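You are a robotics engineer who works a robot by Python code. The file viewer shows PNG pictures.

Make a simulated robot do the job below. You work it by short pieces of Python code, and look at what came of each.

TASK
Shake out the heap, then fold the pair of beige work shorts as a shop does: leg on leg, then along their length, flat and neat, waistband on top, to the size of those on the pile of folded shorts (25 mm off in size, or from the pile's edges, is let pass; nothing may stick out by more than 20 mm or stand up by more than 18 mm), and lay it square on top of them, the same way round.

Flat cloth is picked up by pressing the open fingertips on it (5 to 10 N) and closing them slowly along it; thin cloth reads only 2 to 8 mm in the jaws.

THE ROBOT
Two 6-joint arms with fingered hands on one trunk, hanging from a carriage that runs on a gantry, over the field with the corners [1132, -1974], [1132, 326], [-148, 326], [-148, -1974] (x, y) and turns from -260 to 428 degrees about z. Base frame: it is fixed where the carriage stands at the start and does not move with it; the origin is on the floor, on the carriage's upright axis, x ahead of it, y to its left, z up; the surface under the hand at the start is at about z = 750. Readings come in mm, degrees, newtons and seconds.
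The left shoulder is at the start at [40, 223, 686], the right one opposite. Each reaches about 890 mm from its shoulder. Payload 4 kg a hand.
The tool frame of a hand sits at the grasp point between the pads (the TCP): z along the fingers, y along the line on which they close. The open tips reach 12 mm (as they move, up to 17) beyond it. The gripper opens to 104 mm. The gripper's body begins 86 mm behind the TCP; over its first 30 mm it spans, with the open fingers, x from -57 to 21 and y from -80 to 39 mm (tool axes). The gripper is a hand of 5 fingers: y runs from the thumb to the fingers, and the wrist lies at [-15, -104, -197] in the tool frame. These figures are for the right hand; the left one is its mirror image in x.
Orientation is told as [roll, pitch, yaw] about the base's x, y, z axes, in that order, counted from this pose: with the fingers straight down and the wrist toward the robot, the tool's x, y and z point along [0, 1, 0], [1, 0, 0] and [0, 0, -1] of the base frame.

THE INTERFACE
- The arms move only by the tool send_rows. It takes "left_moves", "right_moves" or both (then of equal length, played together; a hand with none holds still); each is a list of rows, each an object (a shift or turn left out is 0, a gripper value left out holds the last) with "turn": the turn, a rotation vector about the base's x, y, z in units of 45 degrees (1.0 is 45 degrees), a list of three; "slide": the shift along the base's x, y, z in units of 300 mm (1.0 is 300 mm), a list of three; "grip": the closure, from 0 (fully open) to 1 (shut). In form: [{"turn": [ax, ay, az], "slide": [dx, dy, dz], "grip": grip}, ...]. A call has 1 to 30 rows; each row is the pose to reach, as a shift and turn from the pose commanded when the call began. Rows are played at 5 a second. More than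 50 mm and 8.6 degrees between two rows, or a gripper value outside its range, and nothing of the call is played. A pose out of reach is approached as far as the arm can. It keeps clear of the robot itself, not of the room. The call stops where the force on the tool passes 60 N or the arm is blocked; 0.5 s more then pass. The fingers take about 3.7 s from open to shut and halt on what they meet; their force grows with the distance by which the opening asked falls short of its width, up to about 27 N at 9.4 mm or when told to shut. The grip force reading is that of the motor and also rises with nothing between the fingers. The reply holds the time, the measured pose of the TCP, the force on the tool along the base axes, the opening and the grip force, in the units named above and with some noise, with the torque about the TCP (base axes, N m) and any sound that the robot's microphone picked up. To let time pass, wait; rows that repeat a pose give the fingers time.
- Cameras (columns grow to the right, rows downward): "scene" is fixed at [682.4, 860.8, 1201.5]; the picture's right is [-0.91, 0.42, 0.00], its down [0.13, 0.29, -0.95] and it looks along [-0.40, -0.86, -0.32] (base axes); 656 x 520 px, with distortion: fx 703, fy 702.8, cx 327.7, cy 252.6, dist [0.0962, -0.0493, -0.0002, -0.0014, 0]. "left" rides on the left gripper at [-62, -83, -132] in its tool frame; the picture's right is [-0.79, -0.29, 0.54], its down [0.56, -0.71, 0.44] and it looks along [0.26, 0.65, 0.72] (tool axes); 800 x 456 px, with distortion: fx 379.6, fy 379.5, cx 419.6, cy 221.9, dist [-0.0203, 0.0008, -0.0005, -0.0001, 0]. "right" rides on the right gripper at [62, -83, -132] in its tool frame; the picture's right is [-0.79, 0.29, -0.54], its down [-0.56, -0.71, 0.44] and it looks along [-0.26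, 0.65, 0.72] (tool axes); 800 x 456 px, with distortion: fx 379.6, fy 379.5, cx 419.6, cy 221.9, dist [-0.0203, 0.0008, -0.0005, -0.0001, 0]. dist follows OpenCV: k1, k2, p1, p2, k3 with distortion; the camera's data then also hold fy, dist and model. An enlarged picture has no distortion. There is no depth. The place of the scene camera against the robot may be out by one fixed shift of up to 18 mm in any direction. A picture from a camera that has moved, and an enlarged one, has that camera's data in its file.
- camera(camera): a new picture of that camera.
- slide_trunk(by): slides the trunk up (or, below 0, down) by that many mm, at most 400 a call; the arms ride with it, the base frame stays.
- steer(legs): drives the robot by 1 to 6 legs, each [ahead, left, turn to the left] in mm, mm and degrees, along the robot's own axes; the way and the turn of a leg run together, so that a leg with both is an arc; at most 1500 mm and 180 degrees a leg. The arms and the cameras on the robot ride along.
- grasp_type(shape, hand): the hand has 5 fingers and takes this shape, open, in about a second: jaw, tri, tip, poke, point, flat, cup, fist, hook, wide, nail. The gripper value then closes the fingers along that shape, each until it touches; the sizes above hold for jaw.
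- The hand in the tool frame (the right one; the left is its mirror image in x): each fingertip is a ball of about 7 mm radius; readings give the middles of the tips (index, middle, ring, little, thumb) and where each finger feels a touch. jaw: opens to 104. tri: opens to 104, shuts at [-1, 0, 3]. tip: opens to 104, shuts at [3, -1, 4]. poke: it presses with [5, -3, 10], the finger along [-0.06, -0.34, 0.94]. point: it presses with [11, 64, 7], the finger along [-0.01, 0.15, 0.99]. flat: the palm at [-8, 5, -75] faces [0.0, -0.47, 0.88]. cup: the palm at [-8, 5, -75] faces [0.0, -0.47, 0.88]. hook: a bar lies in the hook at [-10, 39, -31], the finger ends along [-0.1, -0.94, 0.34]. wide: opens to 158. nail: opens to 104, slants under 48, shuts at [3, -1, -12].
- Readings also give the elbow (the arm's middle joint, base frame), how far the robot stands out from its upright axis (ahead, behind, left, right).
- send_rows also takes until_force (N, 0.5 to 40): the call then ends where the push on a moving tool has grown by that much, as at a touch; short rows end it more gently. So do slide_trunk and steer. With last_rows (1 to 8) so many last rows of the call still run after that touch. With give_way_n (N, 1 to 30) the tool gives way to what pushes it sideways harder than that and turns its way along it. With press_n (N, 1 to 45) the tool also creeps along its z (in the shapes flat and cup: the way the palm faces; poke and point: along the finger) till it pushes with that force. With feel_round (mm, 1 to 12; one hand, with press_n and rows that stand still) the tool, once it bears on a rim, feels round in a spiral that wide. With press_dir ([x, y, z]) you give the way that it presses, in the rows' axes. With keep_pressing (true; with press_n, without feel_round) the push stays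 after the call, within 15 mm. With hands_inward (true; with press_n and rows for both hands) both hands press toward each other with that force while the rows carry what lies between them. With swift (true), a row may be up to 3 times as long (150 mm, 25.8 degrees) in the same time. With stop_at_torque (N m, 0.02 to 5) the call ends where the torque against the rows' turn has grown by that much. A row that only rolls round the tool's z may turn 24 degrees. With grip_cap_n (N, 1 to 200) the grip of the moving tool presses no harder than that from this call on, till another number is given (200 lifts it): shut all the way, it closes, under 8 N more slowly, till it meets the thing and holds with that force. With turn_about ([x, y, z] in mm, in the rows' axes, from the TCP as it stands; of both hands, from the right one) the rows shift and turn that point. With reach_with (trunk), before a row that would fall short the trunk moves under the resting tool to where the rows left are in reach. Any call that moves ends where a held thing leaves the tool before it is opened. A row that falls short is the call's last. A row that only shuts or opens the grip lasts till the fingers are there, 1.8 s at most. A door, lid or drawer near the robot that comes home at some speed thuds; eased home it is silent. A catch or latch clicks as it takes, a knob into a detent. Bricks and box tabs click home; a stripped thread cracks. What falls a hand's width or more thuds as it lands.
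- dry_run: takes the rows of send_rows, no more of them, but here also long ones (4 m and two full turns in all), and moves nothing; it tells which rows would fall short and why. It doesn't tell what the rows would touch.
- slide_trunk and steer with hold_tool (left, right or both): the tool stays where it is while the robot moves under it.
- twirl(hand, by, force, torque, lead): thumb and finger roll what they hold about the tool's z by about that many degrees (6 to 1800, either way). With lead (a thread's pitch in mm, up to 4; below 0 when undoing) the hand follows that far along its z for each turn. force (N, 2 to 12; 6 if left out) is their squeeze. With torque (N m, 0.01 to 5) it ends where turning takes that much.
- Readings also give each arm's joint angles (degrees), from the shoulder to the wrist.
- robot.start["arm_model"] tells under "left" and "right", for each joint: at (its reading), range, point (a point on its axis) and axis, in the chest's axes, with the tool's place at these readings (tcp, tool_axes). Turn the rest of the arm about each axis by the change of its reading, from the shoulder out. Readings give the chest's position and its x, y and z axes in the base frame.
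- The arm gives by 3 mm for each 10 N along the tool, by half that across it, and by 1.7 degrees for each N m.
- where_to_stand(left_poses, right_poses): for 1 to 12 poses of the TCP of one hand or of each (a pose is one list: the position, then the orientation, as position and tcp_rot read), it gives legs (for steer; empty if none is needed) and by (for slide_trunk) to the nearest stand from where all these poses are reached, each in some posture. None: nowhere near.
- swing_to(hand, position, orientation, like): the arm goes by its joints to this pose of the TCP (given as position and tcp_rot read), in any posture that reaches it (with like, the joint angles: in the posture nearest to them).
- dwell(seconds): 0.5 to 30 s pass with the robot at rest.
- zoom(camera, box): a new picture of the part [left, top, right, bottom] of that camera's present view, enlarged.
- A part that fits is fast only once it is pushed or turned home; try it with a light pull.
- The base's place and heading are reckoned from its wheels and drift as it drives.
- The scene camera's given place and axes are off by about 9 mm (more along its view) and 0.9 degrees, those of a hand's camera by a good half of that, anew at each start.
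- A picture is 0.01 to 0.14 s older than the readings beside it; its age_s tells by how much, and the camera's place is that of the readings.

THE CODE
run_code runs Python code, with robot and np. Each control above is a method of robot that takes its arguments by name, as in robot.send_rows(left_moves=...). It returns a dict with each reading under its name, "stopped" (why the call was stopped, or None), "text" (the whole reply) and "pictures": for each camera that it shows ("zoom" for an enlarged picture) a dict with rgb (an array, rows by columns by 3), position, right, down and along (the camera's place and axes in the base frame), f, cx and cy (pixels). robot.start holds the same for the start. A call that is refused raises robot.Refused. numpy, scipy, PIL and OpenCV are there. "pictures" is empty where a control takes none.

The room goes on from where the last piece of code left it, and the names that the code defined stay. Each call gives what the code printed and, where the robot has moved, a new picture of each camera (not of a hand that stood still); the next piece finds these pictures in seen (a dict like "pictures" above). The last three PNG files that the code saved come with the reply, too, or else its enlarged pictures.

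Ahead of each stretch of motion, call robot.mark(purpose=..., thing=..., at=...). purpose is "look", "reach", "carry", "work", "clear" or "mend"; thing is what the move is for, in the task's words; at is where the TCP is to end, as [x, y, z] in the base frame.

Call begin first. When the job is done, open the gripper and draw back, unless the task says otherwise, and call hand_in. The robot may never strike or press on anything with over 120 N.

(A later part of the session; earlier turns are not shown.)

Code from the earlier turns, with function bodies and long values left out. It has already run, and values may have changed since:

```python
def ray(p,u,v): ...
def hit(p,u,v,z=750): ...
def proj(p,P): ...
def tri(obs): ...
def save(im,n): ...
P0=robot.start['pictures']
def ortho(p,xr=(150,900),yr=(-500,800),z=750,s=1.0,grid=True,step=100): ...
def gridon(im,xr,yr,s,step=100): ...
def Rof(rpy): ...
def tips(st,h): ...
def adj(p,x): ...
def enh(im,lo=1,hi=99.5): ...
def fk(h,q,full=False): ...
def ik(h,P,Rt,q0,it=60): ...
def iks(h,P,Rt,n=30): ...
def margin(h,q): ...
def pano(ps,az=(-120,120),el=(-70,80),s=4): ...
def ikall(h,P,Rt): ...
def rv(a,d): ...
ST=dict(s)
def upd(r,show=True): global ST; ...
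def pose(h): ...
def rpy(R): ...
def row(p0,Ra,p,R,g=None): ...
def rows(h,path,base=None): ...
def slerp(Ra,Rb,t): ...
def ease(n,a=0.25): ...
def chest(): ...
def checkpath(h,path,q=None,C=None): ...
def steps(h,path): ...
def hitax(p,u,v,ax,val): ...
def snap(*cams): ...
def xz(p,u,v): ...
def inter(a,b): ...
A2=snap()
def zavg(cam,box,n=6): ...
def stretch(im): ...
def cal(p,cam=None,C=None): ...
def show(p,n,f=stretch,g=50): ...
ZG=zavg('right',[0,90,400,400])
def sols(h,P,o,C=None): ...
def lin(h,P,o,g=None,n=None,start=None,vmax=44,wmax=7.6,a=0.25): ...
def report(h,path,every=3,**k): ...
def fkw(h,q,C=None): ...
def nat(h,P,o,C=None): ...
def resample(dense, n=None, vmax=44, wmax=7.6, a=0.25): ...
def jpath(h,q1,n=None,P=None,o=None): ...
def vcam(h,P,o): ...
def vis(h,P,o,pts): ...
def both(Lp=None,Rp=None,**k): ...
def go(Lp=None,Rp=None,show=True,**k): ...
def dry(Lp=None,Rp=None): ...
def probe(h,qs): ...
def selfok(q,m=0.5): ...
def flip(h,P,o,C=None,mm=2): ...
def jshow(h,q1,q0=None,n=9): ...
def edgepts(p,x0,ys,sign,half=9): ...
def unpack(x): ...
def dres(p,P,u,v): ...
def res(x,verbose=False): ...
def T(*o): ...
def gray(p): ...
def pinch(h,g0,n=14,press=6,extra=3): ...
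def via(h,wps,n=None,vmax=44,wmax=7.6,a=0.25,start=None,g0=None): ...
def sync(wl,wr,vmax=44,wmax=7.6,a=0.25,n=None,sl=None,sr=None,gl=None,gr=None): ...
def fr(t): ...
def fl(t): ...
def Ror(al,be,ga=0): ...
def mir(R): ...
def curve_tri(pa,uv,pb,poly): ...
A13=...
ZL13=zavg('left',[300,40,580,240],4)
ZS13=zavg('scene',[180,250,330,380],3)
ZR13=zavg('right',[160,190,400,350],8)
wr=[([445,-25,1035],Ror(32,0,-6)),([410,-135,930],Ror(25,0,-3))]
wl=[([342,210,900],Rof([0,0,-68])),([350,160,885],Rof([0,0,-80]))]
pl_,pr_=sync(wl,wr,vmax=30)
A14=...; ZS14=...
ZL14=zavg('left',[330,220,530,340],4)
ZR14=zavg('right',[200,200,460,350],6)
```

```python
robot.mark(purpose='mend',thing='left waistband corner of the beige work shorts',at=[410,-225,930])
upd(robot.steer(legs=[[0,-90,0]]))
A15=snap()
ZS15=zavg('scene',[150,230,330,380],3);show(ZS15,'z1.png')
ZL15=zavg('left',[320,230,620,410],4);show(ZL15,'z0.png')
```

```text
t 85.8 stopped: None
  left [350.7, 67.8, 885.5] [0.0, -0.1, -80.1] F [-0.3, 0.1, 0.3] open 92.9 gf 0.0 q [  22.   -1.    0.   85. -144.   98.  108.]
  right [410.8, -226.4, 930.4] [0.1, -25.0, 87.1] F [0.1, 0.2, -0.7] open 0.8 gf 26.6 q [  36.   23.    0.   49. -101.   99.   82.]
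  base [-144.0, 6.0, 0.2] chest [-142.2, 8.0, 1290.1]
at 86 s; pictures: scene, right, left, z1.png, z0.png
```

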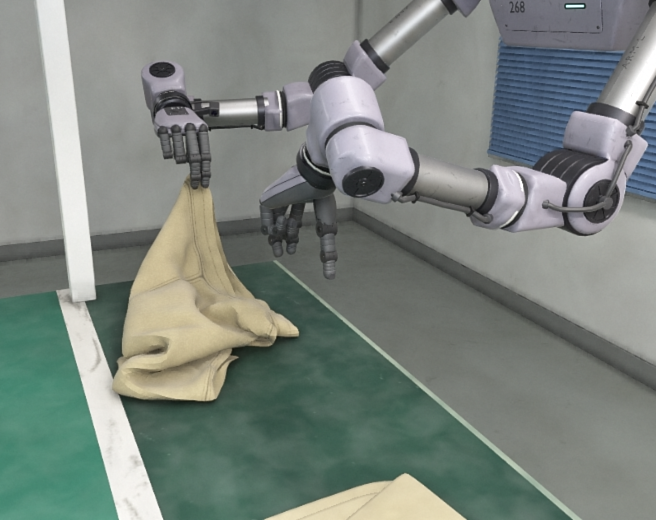

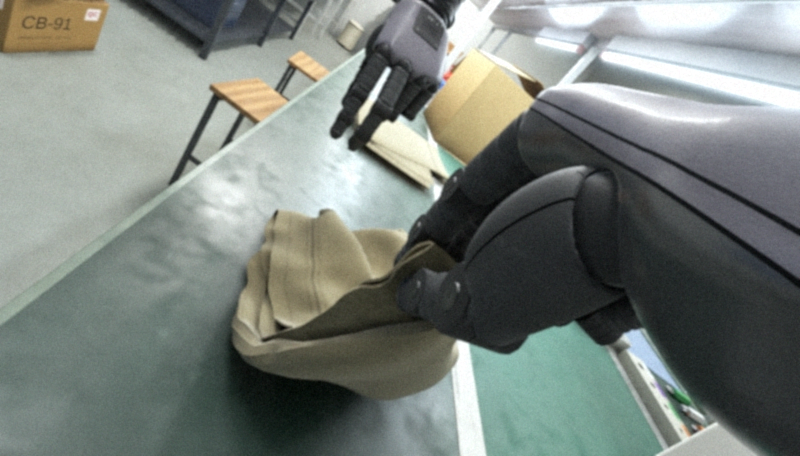

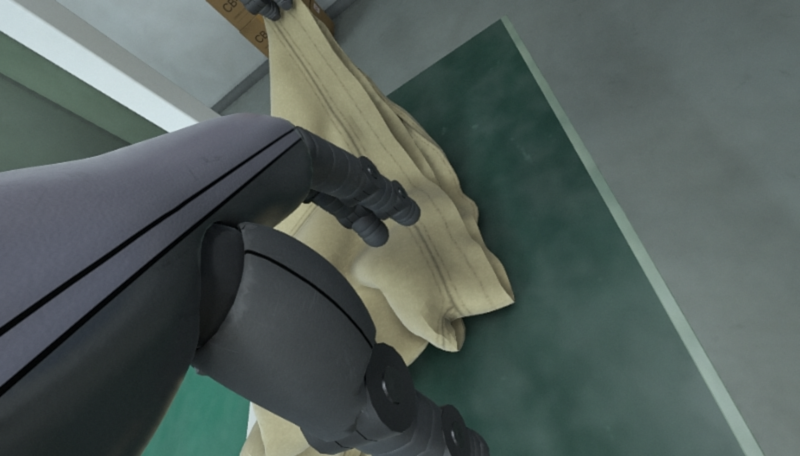

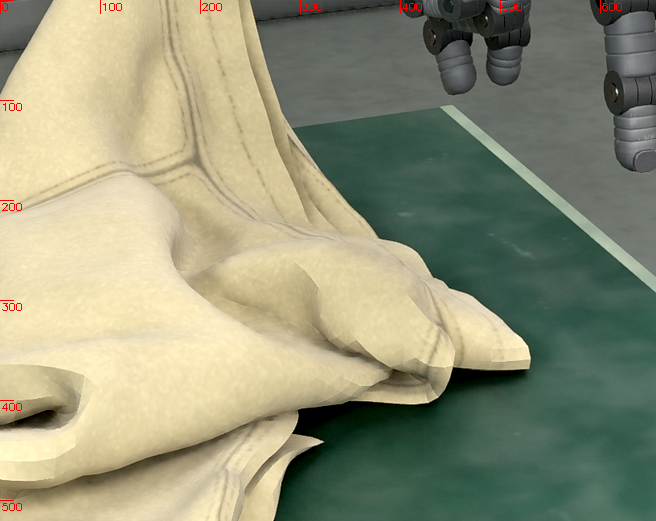

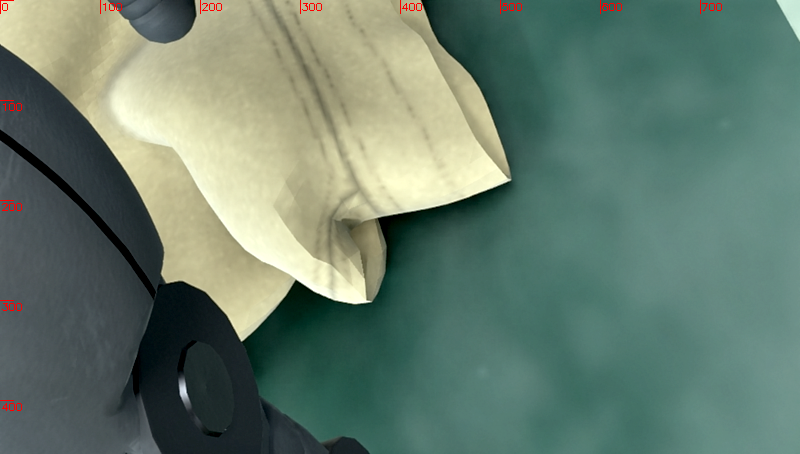

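```python
ZR15=zavg('right',[200,190,420,380],6);show(ZR15,'z1.png')
ZL15b=zavg('left',[330,150,600,360],4);show(ZL15b,'z0.png')
print('B',T((ZL15,510,180),(ZS15,529,362),(A15['right'],277,210)),'tip',T((ZL15,372,300),(ZS15,432,400)))
save(stretch(ortho(cal(A15['left']),(280,480),(-150,100),z=760,s=3,step=25)),'z2.png')
```

```text
B ([345.0, 28.0, 758.0], [2.7, 1.0, 2.0]) tip ([394.0, 46.0, 758.0], [1.5, 1.5])
at 86 s; pictures: z1.png, z0.png, z2.png
```

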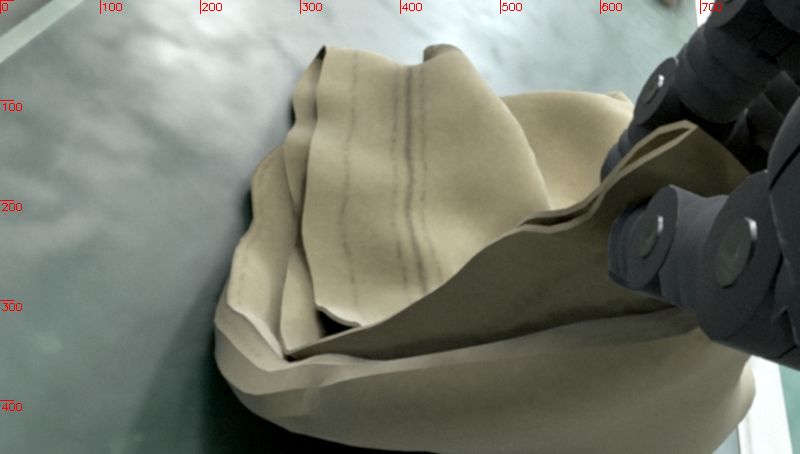

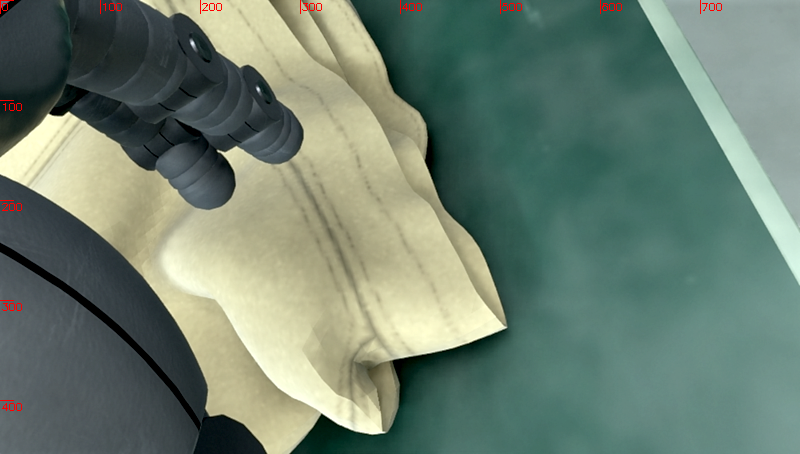

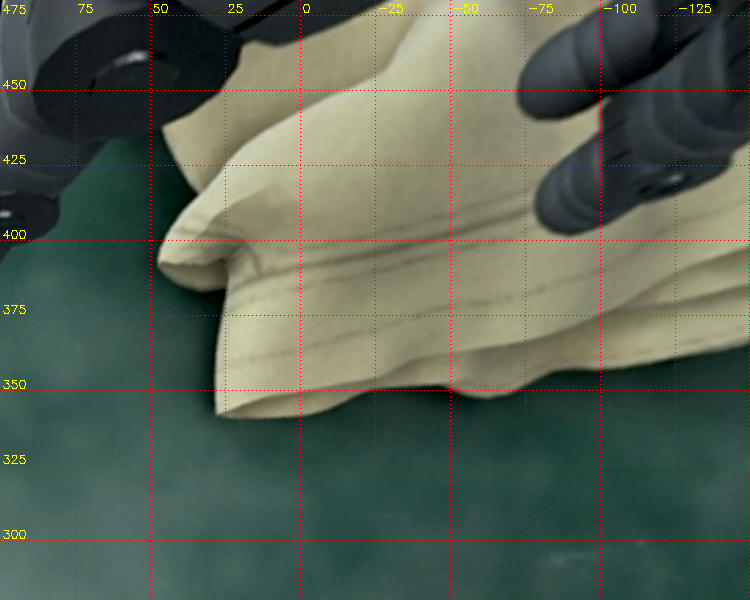

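```python
robot.mark(purpose='reach',thing='left waistband corner of the beige work shorts',at=[364,12,763])
wl=[([361,22,835],Rof([0,0,-84]),0.5),([364,12,790],Rof([0,0,-85]),0.54)]
wr=[([410,-222,910],Ror(24,0,-3)),([410,-220,895],Ror(22,0,-3))]
pl_,pr_=sync(wl,wr,vmax=20,gl=0.1);report('left',pl_)
if dry(pl_,pr_):
    go(pl_,pr_)
    A16=snap()
    save(stretch(ortho(cal(A16['left']),(280,480),(-150,100),z=760,s=3,step=25)),'z2.png');print(tips(ST,'left'))
```

```text
left 7 rows; max err 0.0, min margin 14 end q [  24.   -7.    0.   64. -150.   83.   95.]
every row is in reach
t 88.1 stopped: None
  left [364.0, 11.4, 789.6] [-0.2, 0.0, -85.2] F [-0.3, 0.0, 0.4] open 48.6 gf 0.0 q [  24.   -7.    0.   63. -150.   84.   95.]
  right [410.1, -220.7, 895.1] [0.0, -22.3, 87.2] F [0.3, -0.2, -0.2] open 0.8 gf 27.1 q [  36.   21.    0.   46. -105.   97.   79.]
  base [-144.0, 5.6, 0.2] chest [-142.2, 7.4, 1290.0]
  > left joints allow a turn about the tool's z of: [50.0, -40.0]
  > right joints allow a turn about the tool's z of: [70.0, -70.0]
[[358.8 -20.7 786. ]
 [376.8 -18.9 785.9]
 [389.9  20.7 844.5]
 [405.1  23.9 852.3]
 [361.4  43.5 786.1]]
at 88 s; pictures: scene, right, left, z2.png
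```

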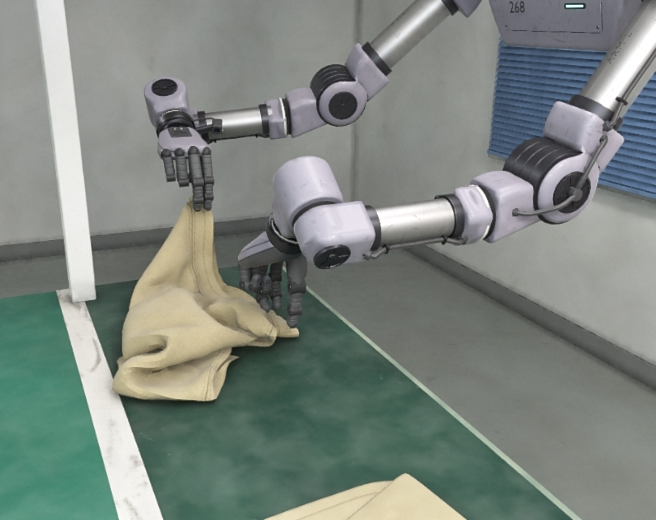

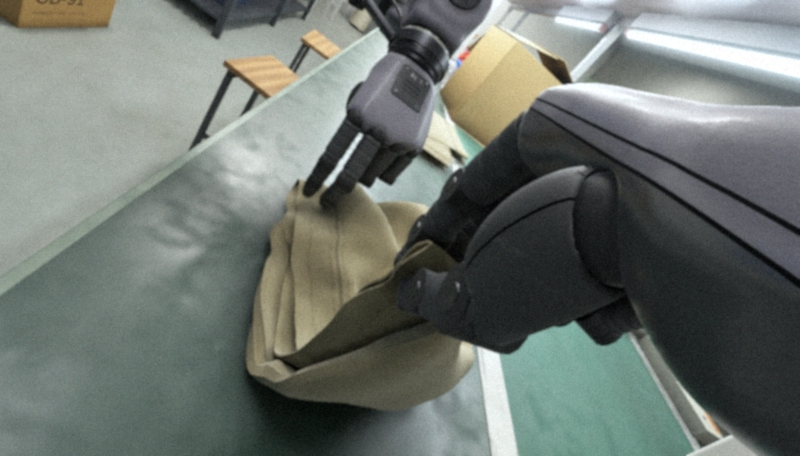

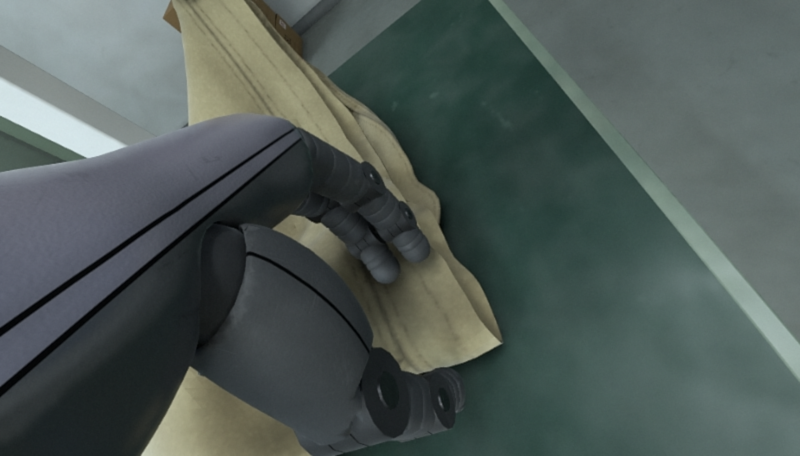

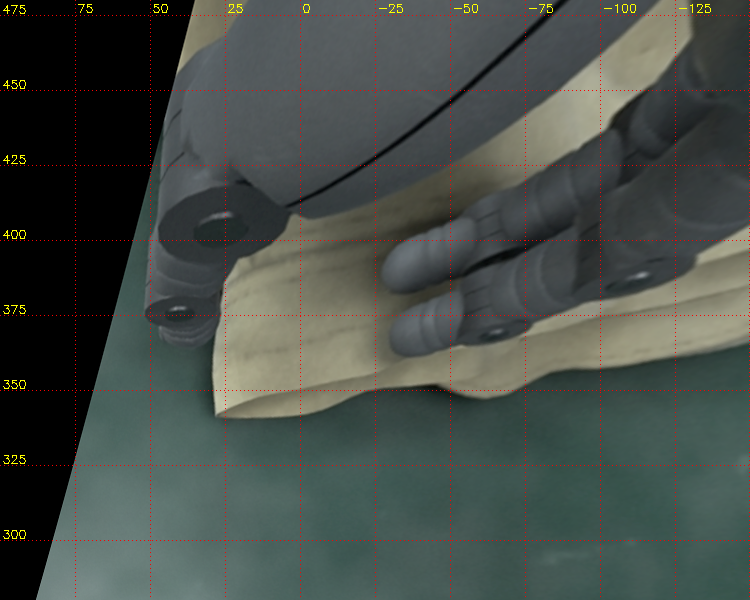

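```python
def touch(h,xy,o,z0,z1=756,f=4):
    R=Rof(o) if len(np.shape(o))==1 else o
    path=[(np.array([xy[0],xy[1],z]),R) for z in np.arange(z0,z1-.1,-4.5)]
    return go(*((path,None) if h=='left' else (None,path)),until_force=f)
def pinch2(h,g0,shift=(0,0,0),n=10,press=7):
    rr=[{'grip':float(g),'slide':[float(v*t/300) for v in shift]} for g,t in zip(np.linspace(g0,1,n+1)[1:],np.linspace(0,1,n+1)[1:])];rr+=[rr[-1]]
    r=upd(robot.send_rows(**{h+'_moves':rr},press_n=press));print(ST[h+'_fingertips']);return r
touch('left',(365,11),[0,0,-85],783)
robot.mark(purpose='work',thing='left waistband corner of the beige work shorts',at=[365,5,763])
pinch2('left',0.54,(0,-6,0),n=9)
ZR17=zavg('right',[230,130,450,320],6);show(ZR17,'z1.png')
```

```text
t 90.0 stopped: stopped in row 7 (left hand): the force on the tool changed by as much as was asked; the commanded pose now lies on the row's line, as far along as the tool got
  left [365.6, 10.8, 766.8] [0.2, -0.1, -84.9] F [-0.5, 0.5, 3.2] open 47.9 gf 0.1 q [  24.   -7.    0.   59. -149.   79.   93.]
  right [410.3, -220.7, 895.3] [0.0, -22.3, 87.2] F [0.2, -0.1, -0.5] open 0.8 gf 26.8 q [  36.   21.    0.   46. -105.   97.   79.]
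  base [-143.9, 5.6, 0.2] chest [-142.1, 7.4, 1290.0]
  > left joints allow a turn about the tool's z of: [40.0, -40.0]
  > stopped in row 7 (left hand): the force on the tool changed by as much as was asked; the commanded pose now lies on the row's line, as far along as the tool got
t 94.0 stopped: None
  left [366.0, 5.4, 764.1] [0.3, -0.1, -84.9] F [-0.2, 2.0, 7.8] open 9.1 gf 26.8 q [  25.   -8.    0.   58. -150.   78.   93.]
  right [410.6, -220.5, 895.4] [-0.1, -22.3, 87.2] F [0.2, 0.0, -0.5] open 0.8 gf 27.1 q [  36.   21.    0.   46. -105.   97.   79.]
  base [-143.9, 5.6, 0.2] chest [-141.9, 7.6, 1290.0]
  > left joints allow a turn about the tool's z of: [40.0, -30.0]
[[-7.2, 11.4, 3.4], [9.6, 11.2, 1.6], [26.8, -6.0, -66.5], [43.1, -7.4, -71.4], [-1.2, -2.7, 0.4]]
at 94 s; pictures: scene, left, z1.png
```

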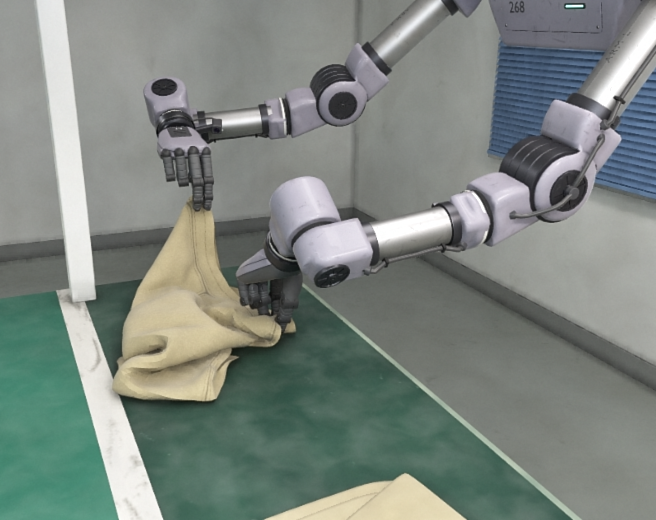

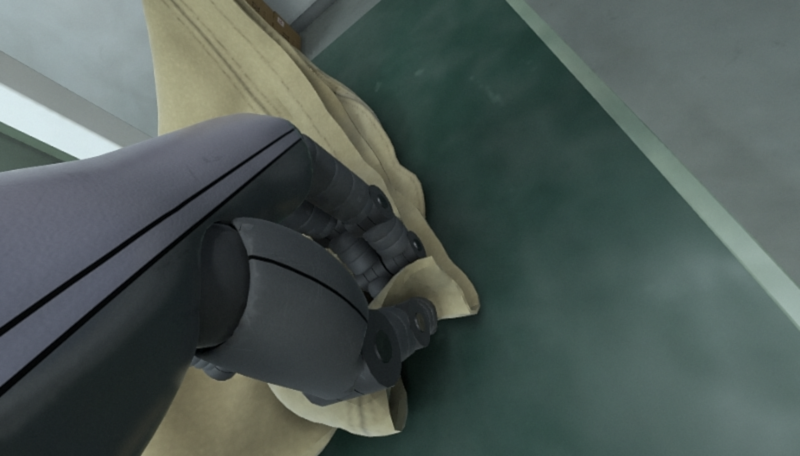

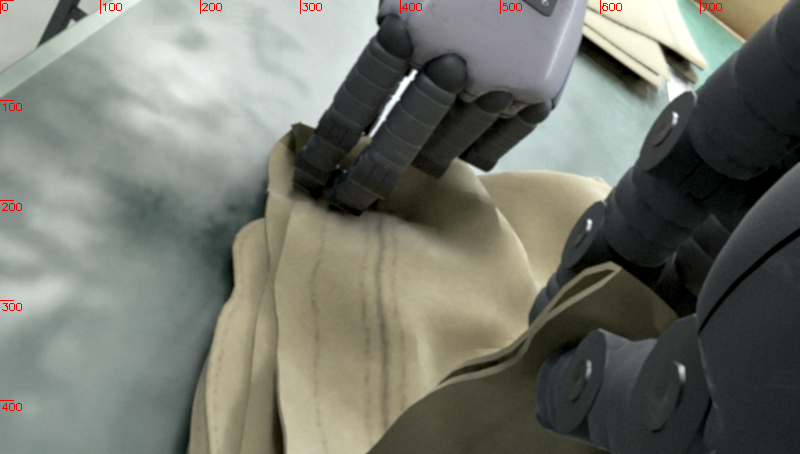

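```python
wl=[([362,40,850],mir(Ror(8,0,-5))),([350,130,1060],mir(Ror(38,8,-6))),([342,150,1230],mir(Ror(55,12,-5))),([340,152,1370],mir(Ror(60,14,-5)))]
wr=[([395,-210,930],Ror(25,0,-3)),([358,-148,1075],Ror(40,8,-5)),([342,-137,1230],Ror(55,12,-5)),([340,-138,1370],Ror(60,14,-5))]
pl_,pr_=sync(wl,wr,vmax=38)
for h,p in(('left',pl_),('right',pr_)):cp=report(h,p)
print([int(np.linalg.norm(a[0]-b[0])) for a,b in zip(pl_,pr_)])
if dry(pl_,pr_):
    robot.mark(purpose='carry',thing='beige work shorts',at=[340,152,1370])
    go(pl_,pr_)
    A18=snap()
```

```text
left 21 rows; max err 0.0, min margin 15 end q [ 52.  22.   0.  88. -69.  81. 154.]
right 21 rows; max err 0.0, min margin 17 end q [ 51.  23.   0.  89. -68.  81. 154.]
[264, 263, 263, 263, 265, 268, 270, 273, 275, 277, 279, 281, 283, 285, 286, 287, 288, 289, 289, 289, 290]
every row is in reach
t 98.8 stopped: None
  left [339.0, 152.1, 1366.1] [-26.5, -57.2, -62.2] F [0.1, 0.4, -0.9] open 6.7 gf 27.2 q [ 51.  22.   0.  89. -68.  81. 154.]
  right [339.0, -137.9, 1369.6] [26.6, -57.2, 62.3] F [0.2, 0.5, -1.3] open 0.8 gf 27.0 q [ 51.  23.   0.  89. -68.  81. 154.]
  base [-144.0, 5.6, 0.2] chest [-142.4, 7.4, 1290.0]
  > left joints allow a turn about the tool's z of: [50.0, -10.0]
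  > right joints allow a turn about the tool's z of: [10.0, -60.0]
at 99 s; pictures: scene, right, left
```

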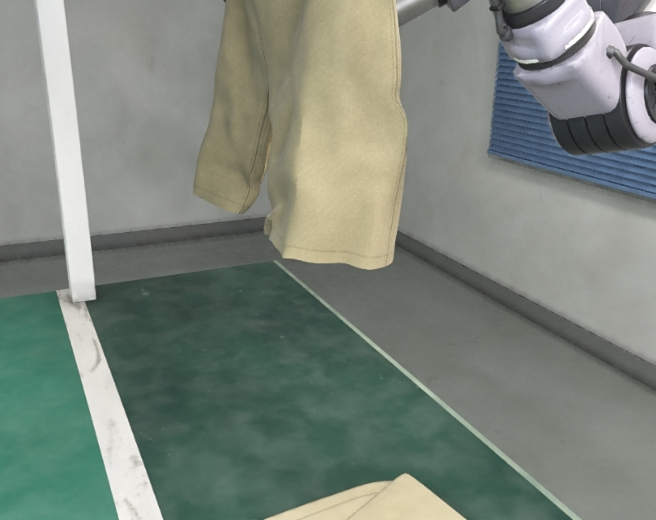

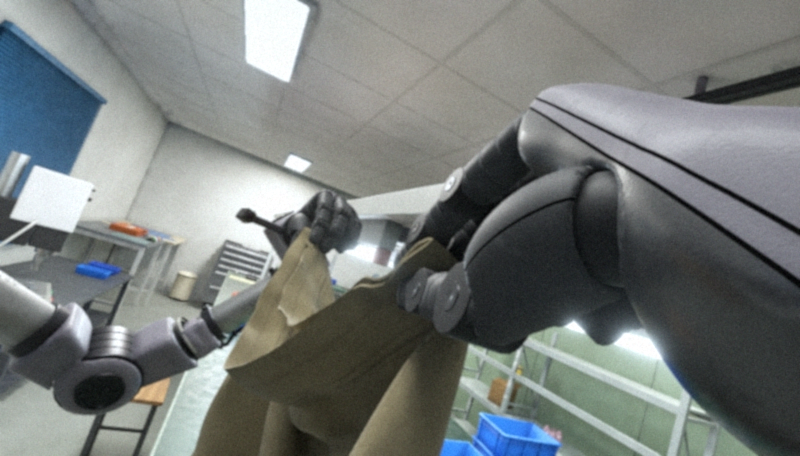

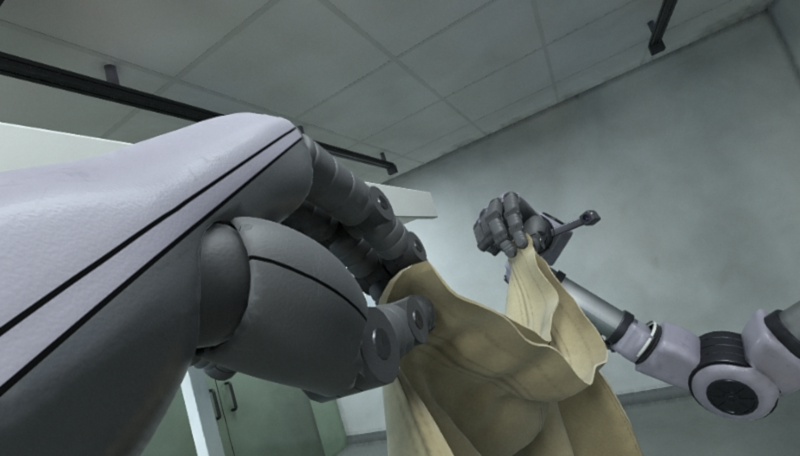

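```python
ZL18=zavg('left',[340,200,640,456],4);show(ZL18,'z0.png')
ZR18=zavg('right',[200,180,480,420],6);show(ZR18,'z1.png')
print(ST['left_fingertips'])
print('near layer mid',T((A18['left'],600,370),(A18['right'],227,368)),'far',T((A18['left'],551,337),(A18['right'],285,313)))
```

```text
[[-6.9, 11.8, 4.5], [10.2, 9.5, 2.3], [26.8, -6.0, -66.5], [43.1, -7.4, -71.4], [-0.2, -1.3, -0.2]]
near layer mid ([291.0, -4.0, 1274.0], [0.5, 0.5]) far ([315.0, 20.0, 1312.0], [3.0, 3.0])
at 105 s; pictures: z0.png, z1.png
```

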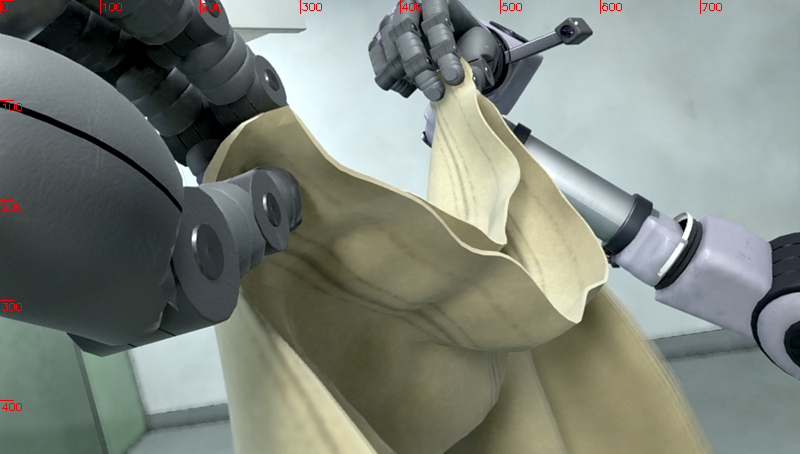

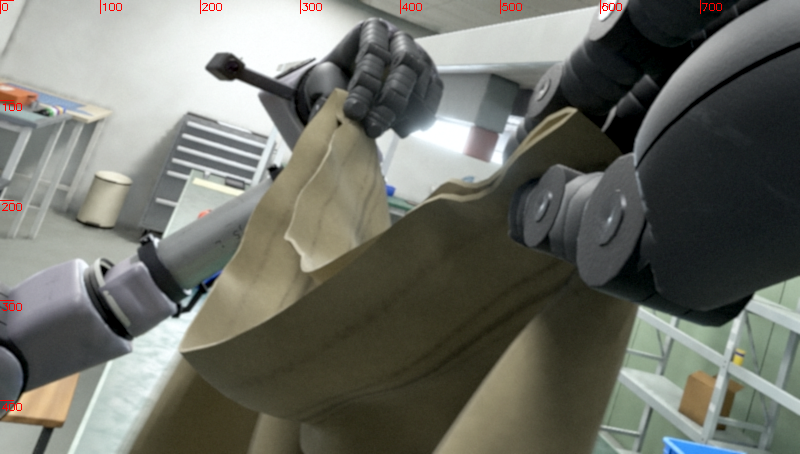

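```python
robot.mark(purpose='work',thing='beige work shorts',at=[340,178,1368])
Rl,Rr=mir(Ror(60,14,-5)),Ror(60,14,-5)
pl_=[(np.array([339,152+d,1367.]),Rl) for d in np.arange(4,33,4)];pr_=[(np.array([339,-138-d,1368.]),Rr) for d in np.arange(4,33,4)]
go(pl_,pr_,until_force=2.5)
A19=snap()
```

```text
t 106.8 stopped: stopped in row 7 (right hand): the force on the tool changed by as much as was asked; the commanded pose now lies on the row's line, as far along as the tool got
  left [338.6, 171.9, 1367.1] [-26.5, -57.2, -62.2] F [0.1, -1.4, -0.9] open 5.5 gf 27.2 q [ 51.  25.   0.  87. -65.  82. 152.]
  right [339.4, -158.4, 1367.9] [26.5, -57.2, 62.3] F [0.2, 1.9, -1.2] open 0.8 gf 27.1 q [ 51.  26.   0.  87. -65.  82. 152.]
  base [-144.0, 5.6, 0.2] chest [-142.3, 7.4, 1290.0]
  > left joints allow a turn about the tool's z of: [50.0, -10.0]
  > right joints allow a turn about the tool's z of: [10.0, -50.0]
  > stopped in row 7 (right hand): the force on the tool changed by as much as was asked; the commanded pose now lies on the row's line, as far along as the tool got
at 107 s; pictures: scene, right, left
```

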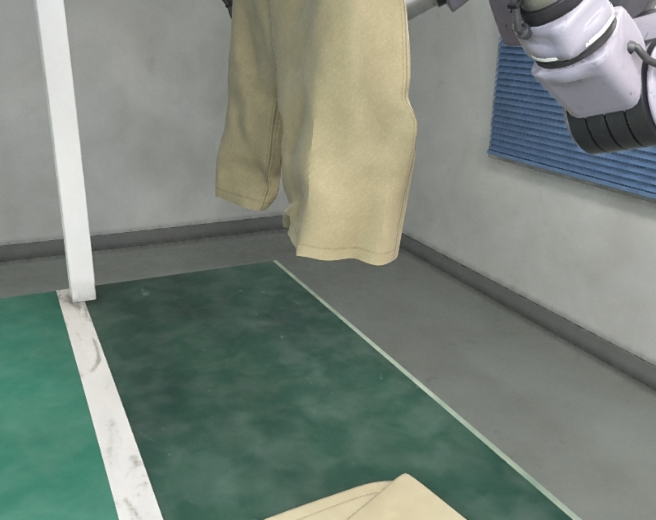

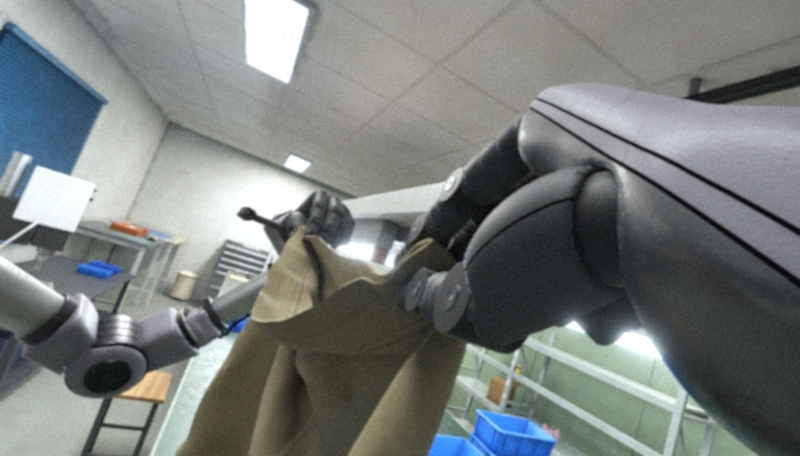

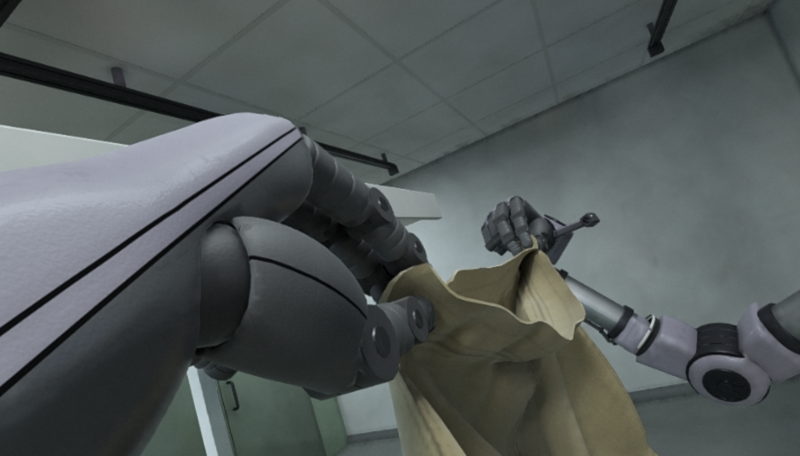

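```python
ZSP=zavg('scene',[250,430,490,520],3);show(ZSP,'z0.png')
print('fold R',T((P0['left'],587,209),(A2['scene'],406,474),(ZR13,162,245)))
print('hem1',T((P0['left'],478,108),(ZG,63,118)),T((P0['left'],478,108),(ZR13,500,365)))
print('hem2',T((P0['left'],496,102),(ZG,77,141)))
print('notch',T((P0['left'],427,152),(ZR13,491,295)))
a=ortho(cal(P0['left']),(300,720),(330,760),z=778,s=1.3,step=50);b=ortho(cal(ZR13),(300,720),(330,760),z=778,s=1.3,step=50)
save(np.hstack([a,b]),'z1.png')
```

```text
fold R ([387.0, 389.0, 778.0], [2.4, 2.1, 2.7])
hem1 ([584.0, 409.0, 771.0], [2.0, 2.0]) ([577.0, 409.0, 781.0], [5.0, 5.0])
hem2 ([574.0, 388.0, 769.0], [0.8, 0.8])
notch ([572.0, 487.0, 775.0], [2.1, 2.1])
at 111 s; pictures: z0.png, z1.png
```

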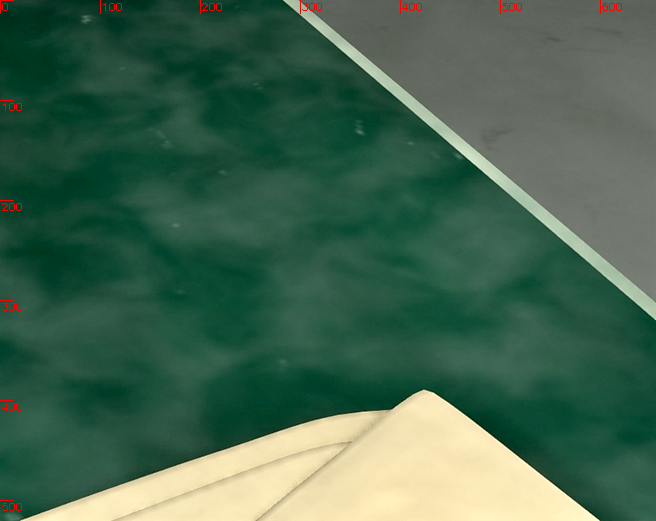

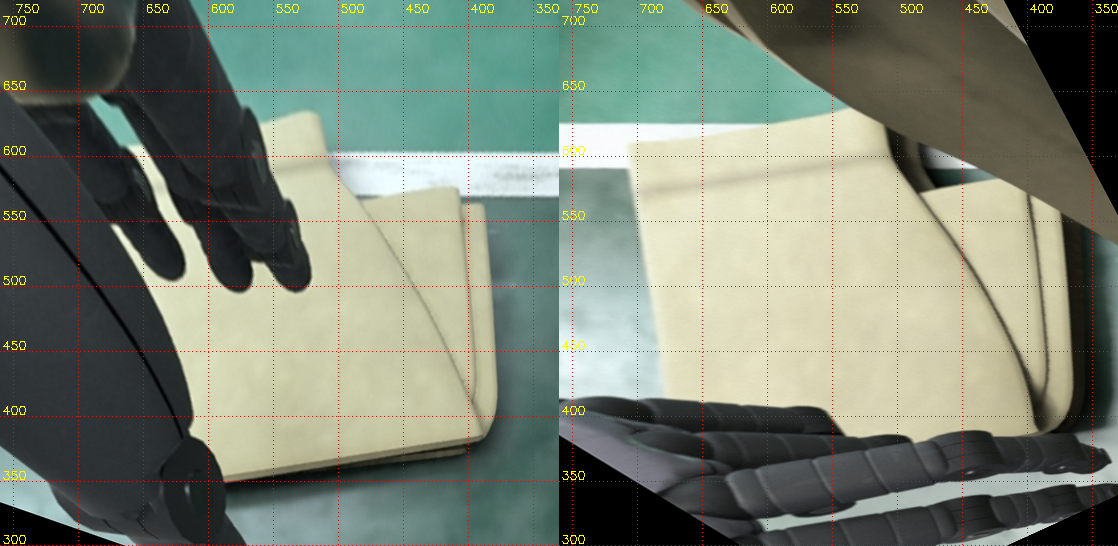

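```python
def Cat(x,y,hd=0,z=1290): return np.array([x,y,z],float),rv([0,0,1],hd)
def boxd(P,lo,hi): return np.linalg.norm(np.maximum(0,np.maximum(np.array(lo)-P,P-np.array(hi))),axis=-1)
POST=([583,-280,750],[622,-238,1440]);BEAM=([570,-320,1422],[1200,1500,1520]);SHELF=([480,-320,1478],[1200,1500,1520]);SCAM=([630,810,1150],[740,920,1260])
def spheres(h,q,C):
    c,Rc=C;p,R,pts,ax=fk(h,q,True);S=[];m=1 if h=='right' else -1
    fa=pts[4]+(-ax[4] if False else ax[4])*((pts[5]-pts[4])@ax[4])   # forearm end on its axis
    for a,b,r in((pts[1],pts[3],55),(pts[3],pts[3],68),(pts[3],fa,50),(fa,fa,66),(fa,pts[5],58),(pts[5],p+R@np.array([-15*m,-50,-125]),48),(p+R@np.array([-15*m,-50,-125]),p+R@np.array([-18*m,30,-70]),42),(p+R@np.array([62*m,-83,-132]),)*2+(20,)):
        for t in np.linspace(0,1,5):S.append(np.r_[Rc@(a+(b-a)*t)+c,r])
    return np.array(S)
def clear(h,q,C):
    S=spheres(h,q,C);return [float((boxd(S[:,:3],*b)-S[:,3]).min()) for b in(POST,BEAM,SHELF)]+[float((S[:,2]-S[:,3]).min()-750)]
for xc,yc in((100,170),(160,170),(160,200)):
  C=Cat(xc,yc);print('carriage',xc,yc)
  for al,be,ga in((60,0,-30),(45,0,-45),(45,10,-30),(30,0,-30),(30,-15,-30),(45,-10,-45),(60,-10,-45),(60,-10,-60),(35,0,-15)):
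    R=Ror(al,be,ga);qr=flip('right',[830,-47,1255],R,C);ql=flip('left',[830,277,1255],mir(R),C)
    print(al,be,ga,None if qr is None else (qr.round(0).tolist(),np.round(clear('right',qr,C)).tolist()),None if ql is None else ql.round(0).tolist())
```

```text
carriage 100 170
60 0 -30 ([64.0, 18.0, 0.0, 36.0, -78.0, 74.0, 99.0], [-16.0, 64.0, 120.0, 356.0]) [59.0, 9.0, 0.0, 48.0, -85.0, 65.0, 106.0]
45 0 -45 ([59.0, 20.0, 0.0, 58.0, -103.0, 66.0, 126.0], [-26.0, 44.0, 100.0, 332.0]) [57.0, 9.0, 0.0, 66.0, -116.0, 63.0, 134.0]
45 10 -30 ([73.0, 19.0, 0.0, 27.0, -95.0, 80.0, 113.0], [-24.0, 47.0, 103.0, 407.0]) [67.0, 10.0, 0.0, 42.0, -101.0, 73.0, 123.0]
30 0 -30 ([79.0, 18.0, 0.0, 28.0, -112.0, 85.0, 111.0], [-17.0, -9.0, 47.0, 438.0]) [74.0, 9.0, 0.0, 40.0, -118.0, 81.0, 122.0]
30 -15 -30 ([71.0, 19.0, 0.0, 45.0, -113.0, 82.0, 107.0], [-13.0, -9.0, 47.0, 394.0]) [68.0, 8.0, 0.0, 53.0, -122.0, 78.0, 115.0]
45 -10 -45 ([58.0, 20.0, 0.0, 62.0, -104.0, 65.0, 119.0], [-26.0, 42.0, 98.0, 325.0]) [56.0, 9.0, 0.0, 69.0, -118.0, 62.0, 127.0]
60 -10 -45 ([52.0, 19.0, 0.0, 60.0, -84.0, 57.0, 103.0], [-22.0, 62.0, 118.0, 296.0]) [50.0, 8.0, 0.0, 67.0, -98.0, 51.0, 110.0]
60 -10 -60 ([45.0, 19.0, 0.0, 75.0, -102.0, 42.0, 120.0], [-6.0, 62.0, 118.0, 265.0]) [45.0, 6.0, 0.0, 81.0, -121.0, 41.0, 129.0]
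35 0 -15 None None
carriage 160 170
60 0 -30 ([51.0, 22.0, 0.0, 60.0, -75.0, 71.0, 112.0], [-31.0, 64.0, 120.0, 296.0]) [49.0, 11.0, 0.0, 69.0, -88.0, 64.0, 118.0]
45 0 -45 ([50.0, 25.0, 0.0, 76.0, -101.0, 67.0, 137.0], [-35.0, 44.0, 100.0, 296.0]) [50.0, 12.0, 0.0, 83.0, -117.0, 66.0, 144.0]
45 10 -30 ([59.0, 23.0, 0.0, 55.0, -91.0, 81.0, 128.0], [-37.0, 47.0, 103.0, 336.0]) [57.0, 12.0, 0.0, 65.0, -101.0, 75.0, 136.0]
30 0 -30 ([66.0, 22.0, 0.0, 56.0, -107.0, 90.0, 126.0], [-24.0, -9.0, 47.0, 368.0]) [64.0, 10.0, 0.0, 64.0, -117.0, 87.0, 134.0]
30 -15 -30 ([61.0, 22.0, 0.0, 66.0, -109.0, 86.0, 118.0], [-25.0, -9.0, 47.0, 345.0]) [60.0, 10.0, 0.0, 73.0, -121.0, 84.0, 126.0]
45 -10 -45 ([49.0, 25.0, 0.0, 79.0, -103.0, 66.0, 129.0], [-31.0, 42.0, 98.0, 292.0]) [49.0, 11.0, 0.0, 86.0, -120.0, 66.0, 137.0]
60 -10 -45 ([42.0, 24.0, 0.0, 78.0, -84.0, 54.0, 113.0], [-26.0, 62.0, 118.0, 261.0]) [42.0, 11.0, 0.0, 84.0, -102.0, 52.0, 121.0]
60 -10 -60 ([37.0, 25.0, 0.0, 91.0, -105.0, 42.0, 132.0], [-19.0, 62.0, 118.0, 242.0]) [38.0, 9.0, 0.0, 96.0, -127.0, 46.0, 140.0]
35 0 -15 ([74.0, 20.0, 0.0, 34.0, -101.0, 98.0, 107.0], [-7.0, 7.0, 63.0, 411.0]) [69.0, 10.0, 0.0, 46.0, -105.0, 92.0, 116.0]
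carriage 160 200
60 0 -30 ([52.0, 25.0, 0.0, 56.0, -73.0, 73.0, 109.0], [-22.0, 64.0, 120.0, 305.0]) [49.0, 8.0, 0.0, 70.0, -91.0, 63.0, 119.0]
45 0 -45 ([51.0, 28.0, 0.0, 73.0, -97.0, 67.0, 134.0], [-27.0, 44.0, 100.0, 303.0]) [50.0, 8.0, 0.0, 84.0, -122.0, 67.0, 146.0]
45 10 -30 ([61.0, 25.0, 0.0, 51.0, -89.0, 83.0, 125.0], [-29.0, 47.0, 103.0, 346.0]) [56.0, 9.0, 0.0, 66.0, -105.0, 74.0, 137.0]
30 0 -30 ([67.0, 24.0, 0.0, 52.0, -105.0, 91.0, 123.0], [-19.0, -9.0, 47.0, 376.0]) [63.0, 7.0, 0.0, 65.0, -120.0, 86.0, 135.0]
30 -15 -30 ([62.0, 25.0, 0.0, 63.0, -106.0, 87.0, 116.0], [-18.0, -9.0, 47.0, 352.0]) [60.0, 6.0, 0.0, 74.0, -125.0, 84.0, 127.0]
45 -10 -45 ([49.0, 29.0, 0.0, 76.0, -99.0, 66.0, 126.0], [-25.0, 42.0, 98.0, 298.0]) [49.0, 7.0, 0.0, 87.0, -124.0, 67.0, 138.0]
60 -10 -45 ([43.0, 27.0, 0.0, 75.0, -80.0, 55.0, 111.0], [-24.0, 62.0, 118.0, 268.0]) [42.0, 7.0, 0.0, 85.0, -107.0, 52.0, 123.0]
60 -10 -60 ([37.0, 29.0, 0.0, 88.0, -98.0, 41.0, 129.0], [-15.0, 62.0, 118.0, 249.0]) [38.0, 4.0, 0.0, 97.0, -132.0, 46.0, 140.0]
35 0 -15 ([77.0, 22.0, 0.0, 28.0, -101.0, 100.0, 103.0], [-3.0, 7.0, 63.0, 428.0]) [69.0, 7.0, 0.0, 48.0, -107.0, 90.0, 118.0]
at 111 s; pictures: none, as the robot has not moved
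```

```python
def laypath(th,Ce,S=525,half=163,z0=1250,z1=772,al0=55,ga0=-25,n=14):
    u=np.array([np.cos(np.radians(th)),np.sin(np.radians(th)),0]);v=np.array([-u[1],u[0],0]);Rz=rv([0,0,1],th);L=[];Rr=[]
    for t in np.linspace(0,1,n):
        c=np.r_[Ce,0]+u*S*(1-t);c[2]=z0+(z1-z0)*t
        al=np.interp(t,[0,.35,.6,1],[al0,35,22,15]);ga=np.interp(t,[0,.55,.85,1],[ga0,ga0,-5,0]);be=np.interp(t,[0,.5,1],[5,5,0])
        R=Ror(al,be,ga);L.append((c+half*v,Rz@mir(R)));Rr.append((c-half*v,Rz@R))
    return L,Rr
def evalpath(h,path,C):
    q=flip(h,path[0][0],path[0][1],C,mm=0)
    if q is None:return None
    cp=checkpath(h,path,q=q,C=C)
    if max(e for q,e,m in cp)>1 or not all(selfok(q) for q,e,m in cp):return None
    cl=np.array([clear(h,q,C) for q,e,m in cp]).min(0)
    return cl.round(0).tolist(),round(min(m for q,e,m in cp)),round(min(q[3] for q,e,m in cp))
for th,cy in((8,150),(8,175),(14,130),(14,160)):
    for ga0 in(-20,-35):
        L,Rr=laypath(th,(335,cy),ga0=ga0)
        for xc,yc,hd in((130,cy,th),(130,cy+50,0),(150,cy+20,th-8),(130,cy-30,th)):
            C=Cat(xc,yc,hd);print(th,cy,ga0,(xc,yc,hd),evalpath('right',Rr,C),evalpath('left',L,C))
```

```text
8 150 -20 (130, 150, 8) ([-16.0, 67.0, 123.0, 55.0], 5, 7) ([540.0, 67.0, 123.0, 55.0], 22, 24)
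8 150 -20 (130, 200, 0) None ([540.0, 67.0, 123.0, 55.0], 30, 48)
8 150 -20 (150, 170, 0) None ([540.0, 67.0, 123.0, 55.0], 27, 52)
8 150 -20 (130, 120, 8) ([-16.0, 67.0, 123.0, 55.0], 11, 13) ([540.0, 67.0, 123.0, 55.0], 10, 12)
8 150 -35 (130, 150, 8) ([-13.0, 67.0, 123.0, 55.0], 36, 48) ([541.0, 67.0, 123.0, 55.0], 32, 53)
8 150 -35 (130, 200, 0) ([-12.0, 67.0, 123.0, 55.0], 26, 29) ([541.0, 67.0, 123.0, 55.0], 23, 68)
8 150 -35 (150, 170, 0) ([-12.0, 67.0, 123.0, 55.0], 27, 43) ([541.0, 67.0, 123.0, 55.0], 23, 71)
8 150 -35 (130, 120, 8) ([-13.0, 67.0, 123.0, 55.0], 35, 49) ([541.0, 67.0, 123.0, 55.0], 35, 49)
8 175 -20 (130, 175, 8) ([9.0, 67.0, 123.0, 55.0], 5, 7) ([564.0, 67.0, 123.0, 55.0], 22, 24)
8 175 -20 (130, 225, 0) None ([564.0, 67.0, 123.0, 55.0], 30, 48)
8 175 -20 (150, 195, 0) None ([564.0, 67.0, 123.0, 55.0], 27, 52)
8 175 -20 (130, 145, 8) ([9.0, 67.0, 123.0, 55.0], 11, 13) ([564.0, 67.0, 123.0, 55.0], 10, 12)
8 175 -35 (130, 175, 8) ([12.0, 67.0, 123.0, 55.0], 36, 48) ([565.0, 67.0, 123.0, 55.0], 32, 53)
8 175 -35 (130, 225, 0) ([13.0, 67.0, 123.0, 55.0], 26, 29) ([565.0, 67.0, 123.0, 55.0], 23, 68)
8 175 -35 (150, 195, 0) ([13.0, 67.0, 123.0, 55.0], 27, 43) ([565.0, 67.0, 123.0, 55.0], 23, 71)
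8 175 -35 (130, 145, 8) ([12.0, 67.0, 123.0, 55.0], 35, 49) ([565.0, 67.0, 123.0, 55.0], 35, 49)
14 130 -20 (130, 130, 14) None ([535.0, 67.0, 123.0, 55.0], 27, 29)
14 130 -20 (130, 180, 0) None ([535.0, 67.0, 123.0, 55.0], 25, 61)
14 130 -20 (150, 150, 6) None ([535.0, 67.0, 123.0, 55.0], 27, 56)
14 130 -20 (130, 100, 14) ([-14.0, 67.0, 123.0, 55.0], 2, 4) ([535.0, 67.0, 123.0, 55.0], 17, 19)
14 130 -35 (130, 130, 14) ([-12.0, 67.0, 123.0, 55.0], 36, 47) ([535.0, 67.0, 123.0, 55.0], 31, 56)
14 130 -35 (130, 180, 0) ([-10.0, 67.0, 123.0, 55.0], 4, 6) ([535.0, 67.0, 123.0, 55.0], 12, 77)
14 130 -35 (150, 150, 6) ([-11.0, 67.0, 123.0, 55.0], 28, 43) ([535.0, 67.0, 123.0, 55.0], 21, 74)
14 130 -35 (130, 100, 14) ([-12.0, 67.0, 123.0, 55.0], 36, 48) ([535.0, 67.0, 123.0, 55.0], 33, 51)
14 160 -20 (130, 160, 14) None ([563.0, 67.0, 123.0, 55.0], 27, 29)
14 160 -20 (130, 210, 0) None ([563.0, 67.0, 123.0, 55.0], 25, 61)
14 160 -20 (150, 180, 6) None ([563.0, 67.0, 123.0, 55.0], 27, 56)
14 160 -20 (130, 130, 14) ([16.0, 67.0, 123.0, 55.0], 2, 4) ([563.0, 67.0, 123.0, 55.0], 17, 19)
14 160 -35 (130, 160, 14) ([18.0, 67.0, 123.0, 55.0], 36, 47) ([563.0, 67.0, 123.0, 55.0], 31, 56)
14 160 -35 (130, 210, 0) ([19.0, 67.0, 123.0, 55.0], 4, 6) ([563.0, 67.0, 123.0, 55.0], 12, 77)
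14 160 -35 (150, 180, 6) ([18.0, 67.0, 123.0, 55.0], 28, 43) ([563.0, 67.0, 123.0, 55.0], 21, 74)
14 160 -35 (130, 130, 14) ([17.0, 67.0, 123.0, 55.0], 36, 48) ([563.0, 67.0, 123.0, 55.0], 33, 51)
at 111 s; pictures: none, as the robot has not moved
```

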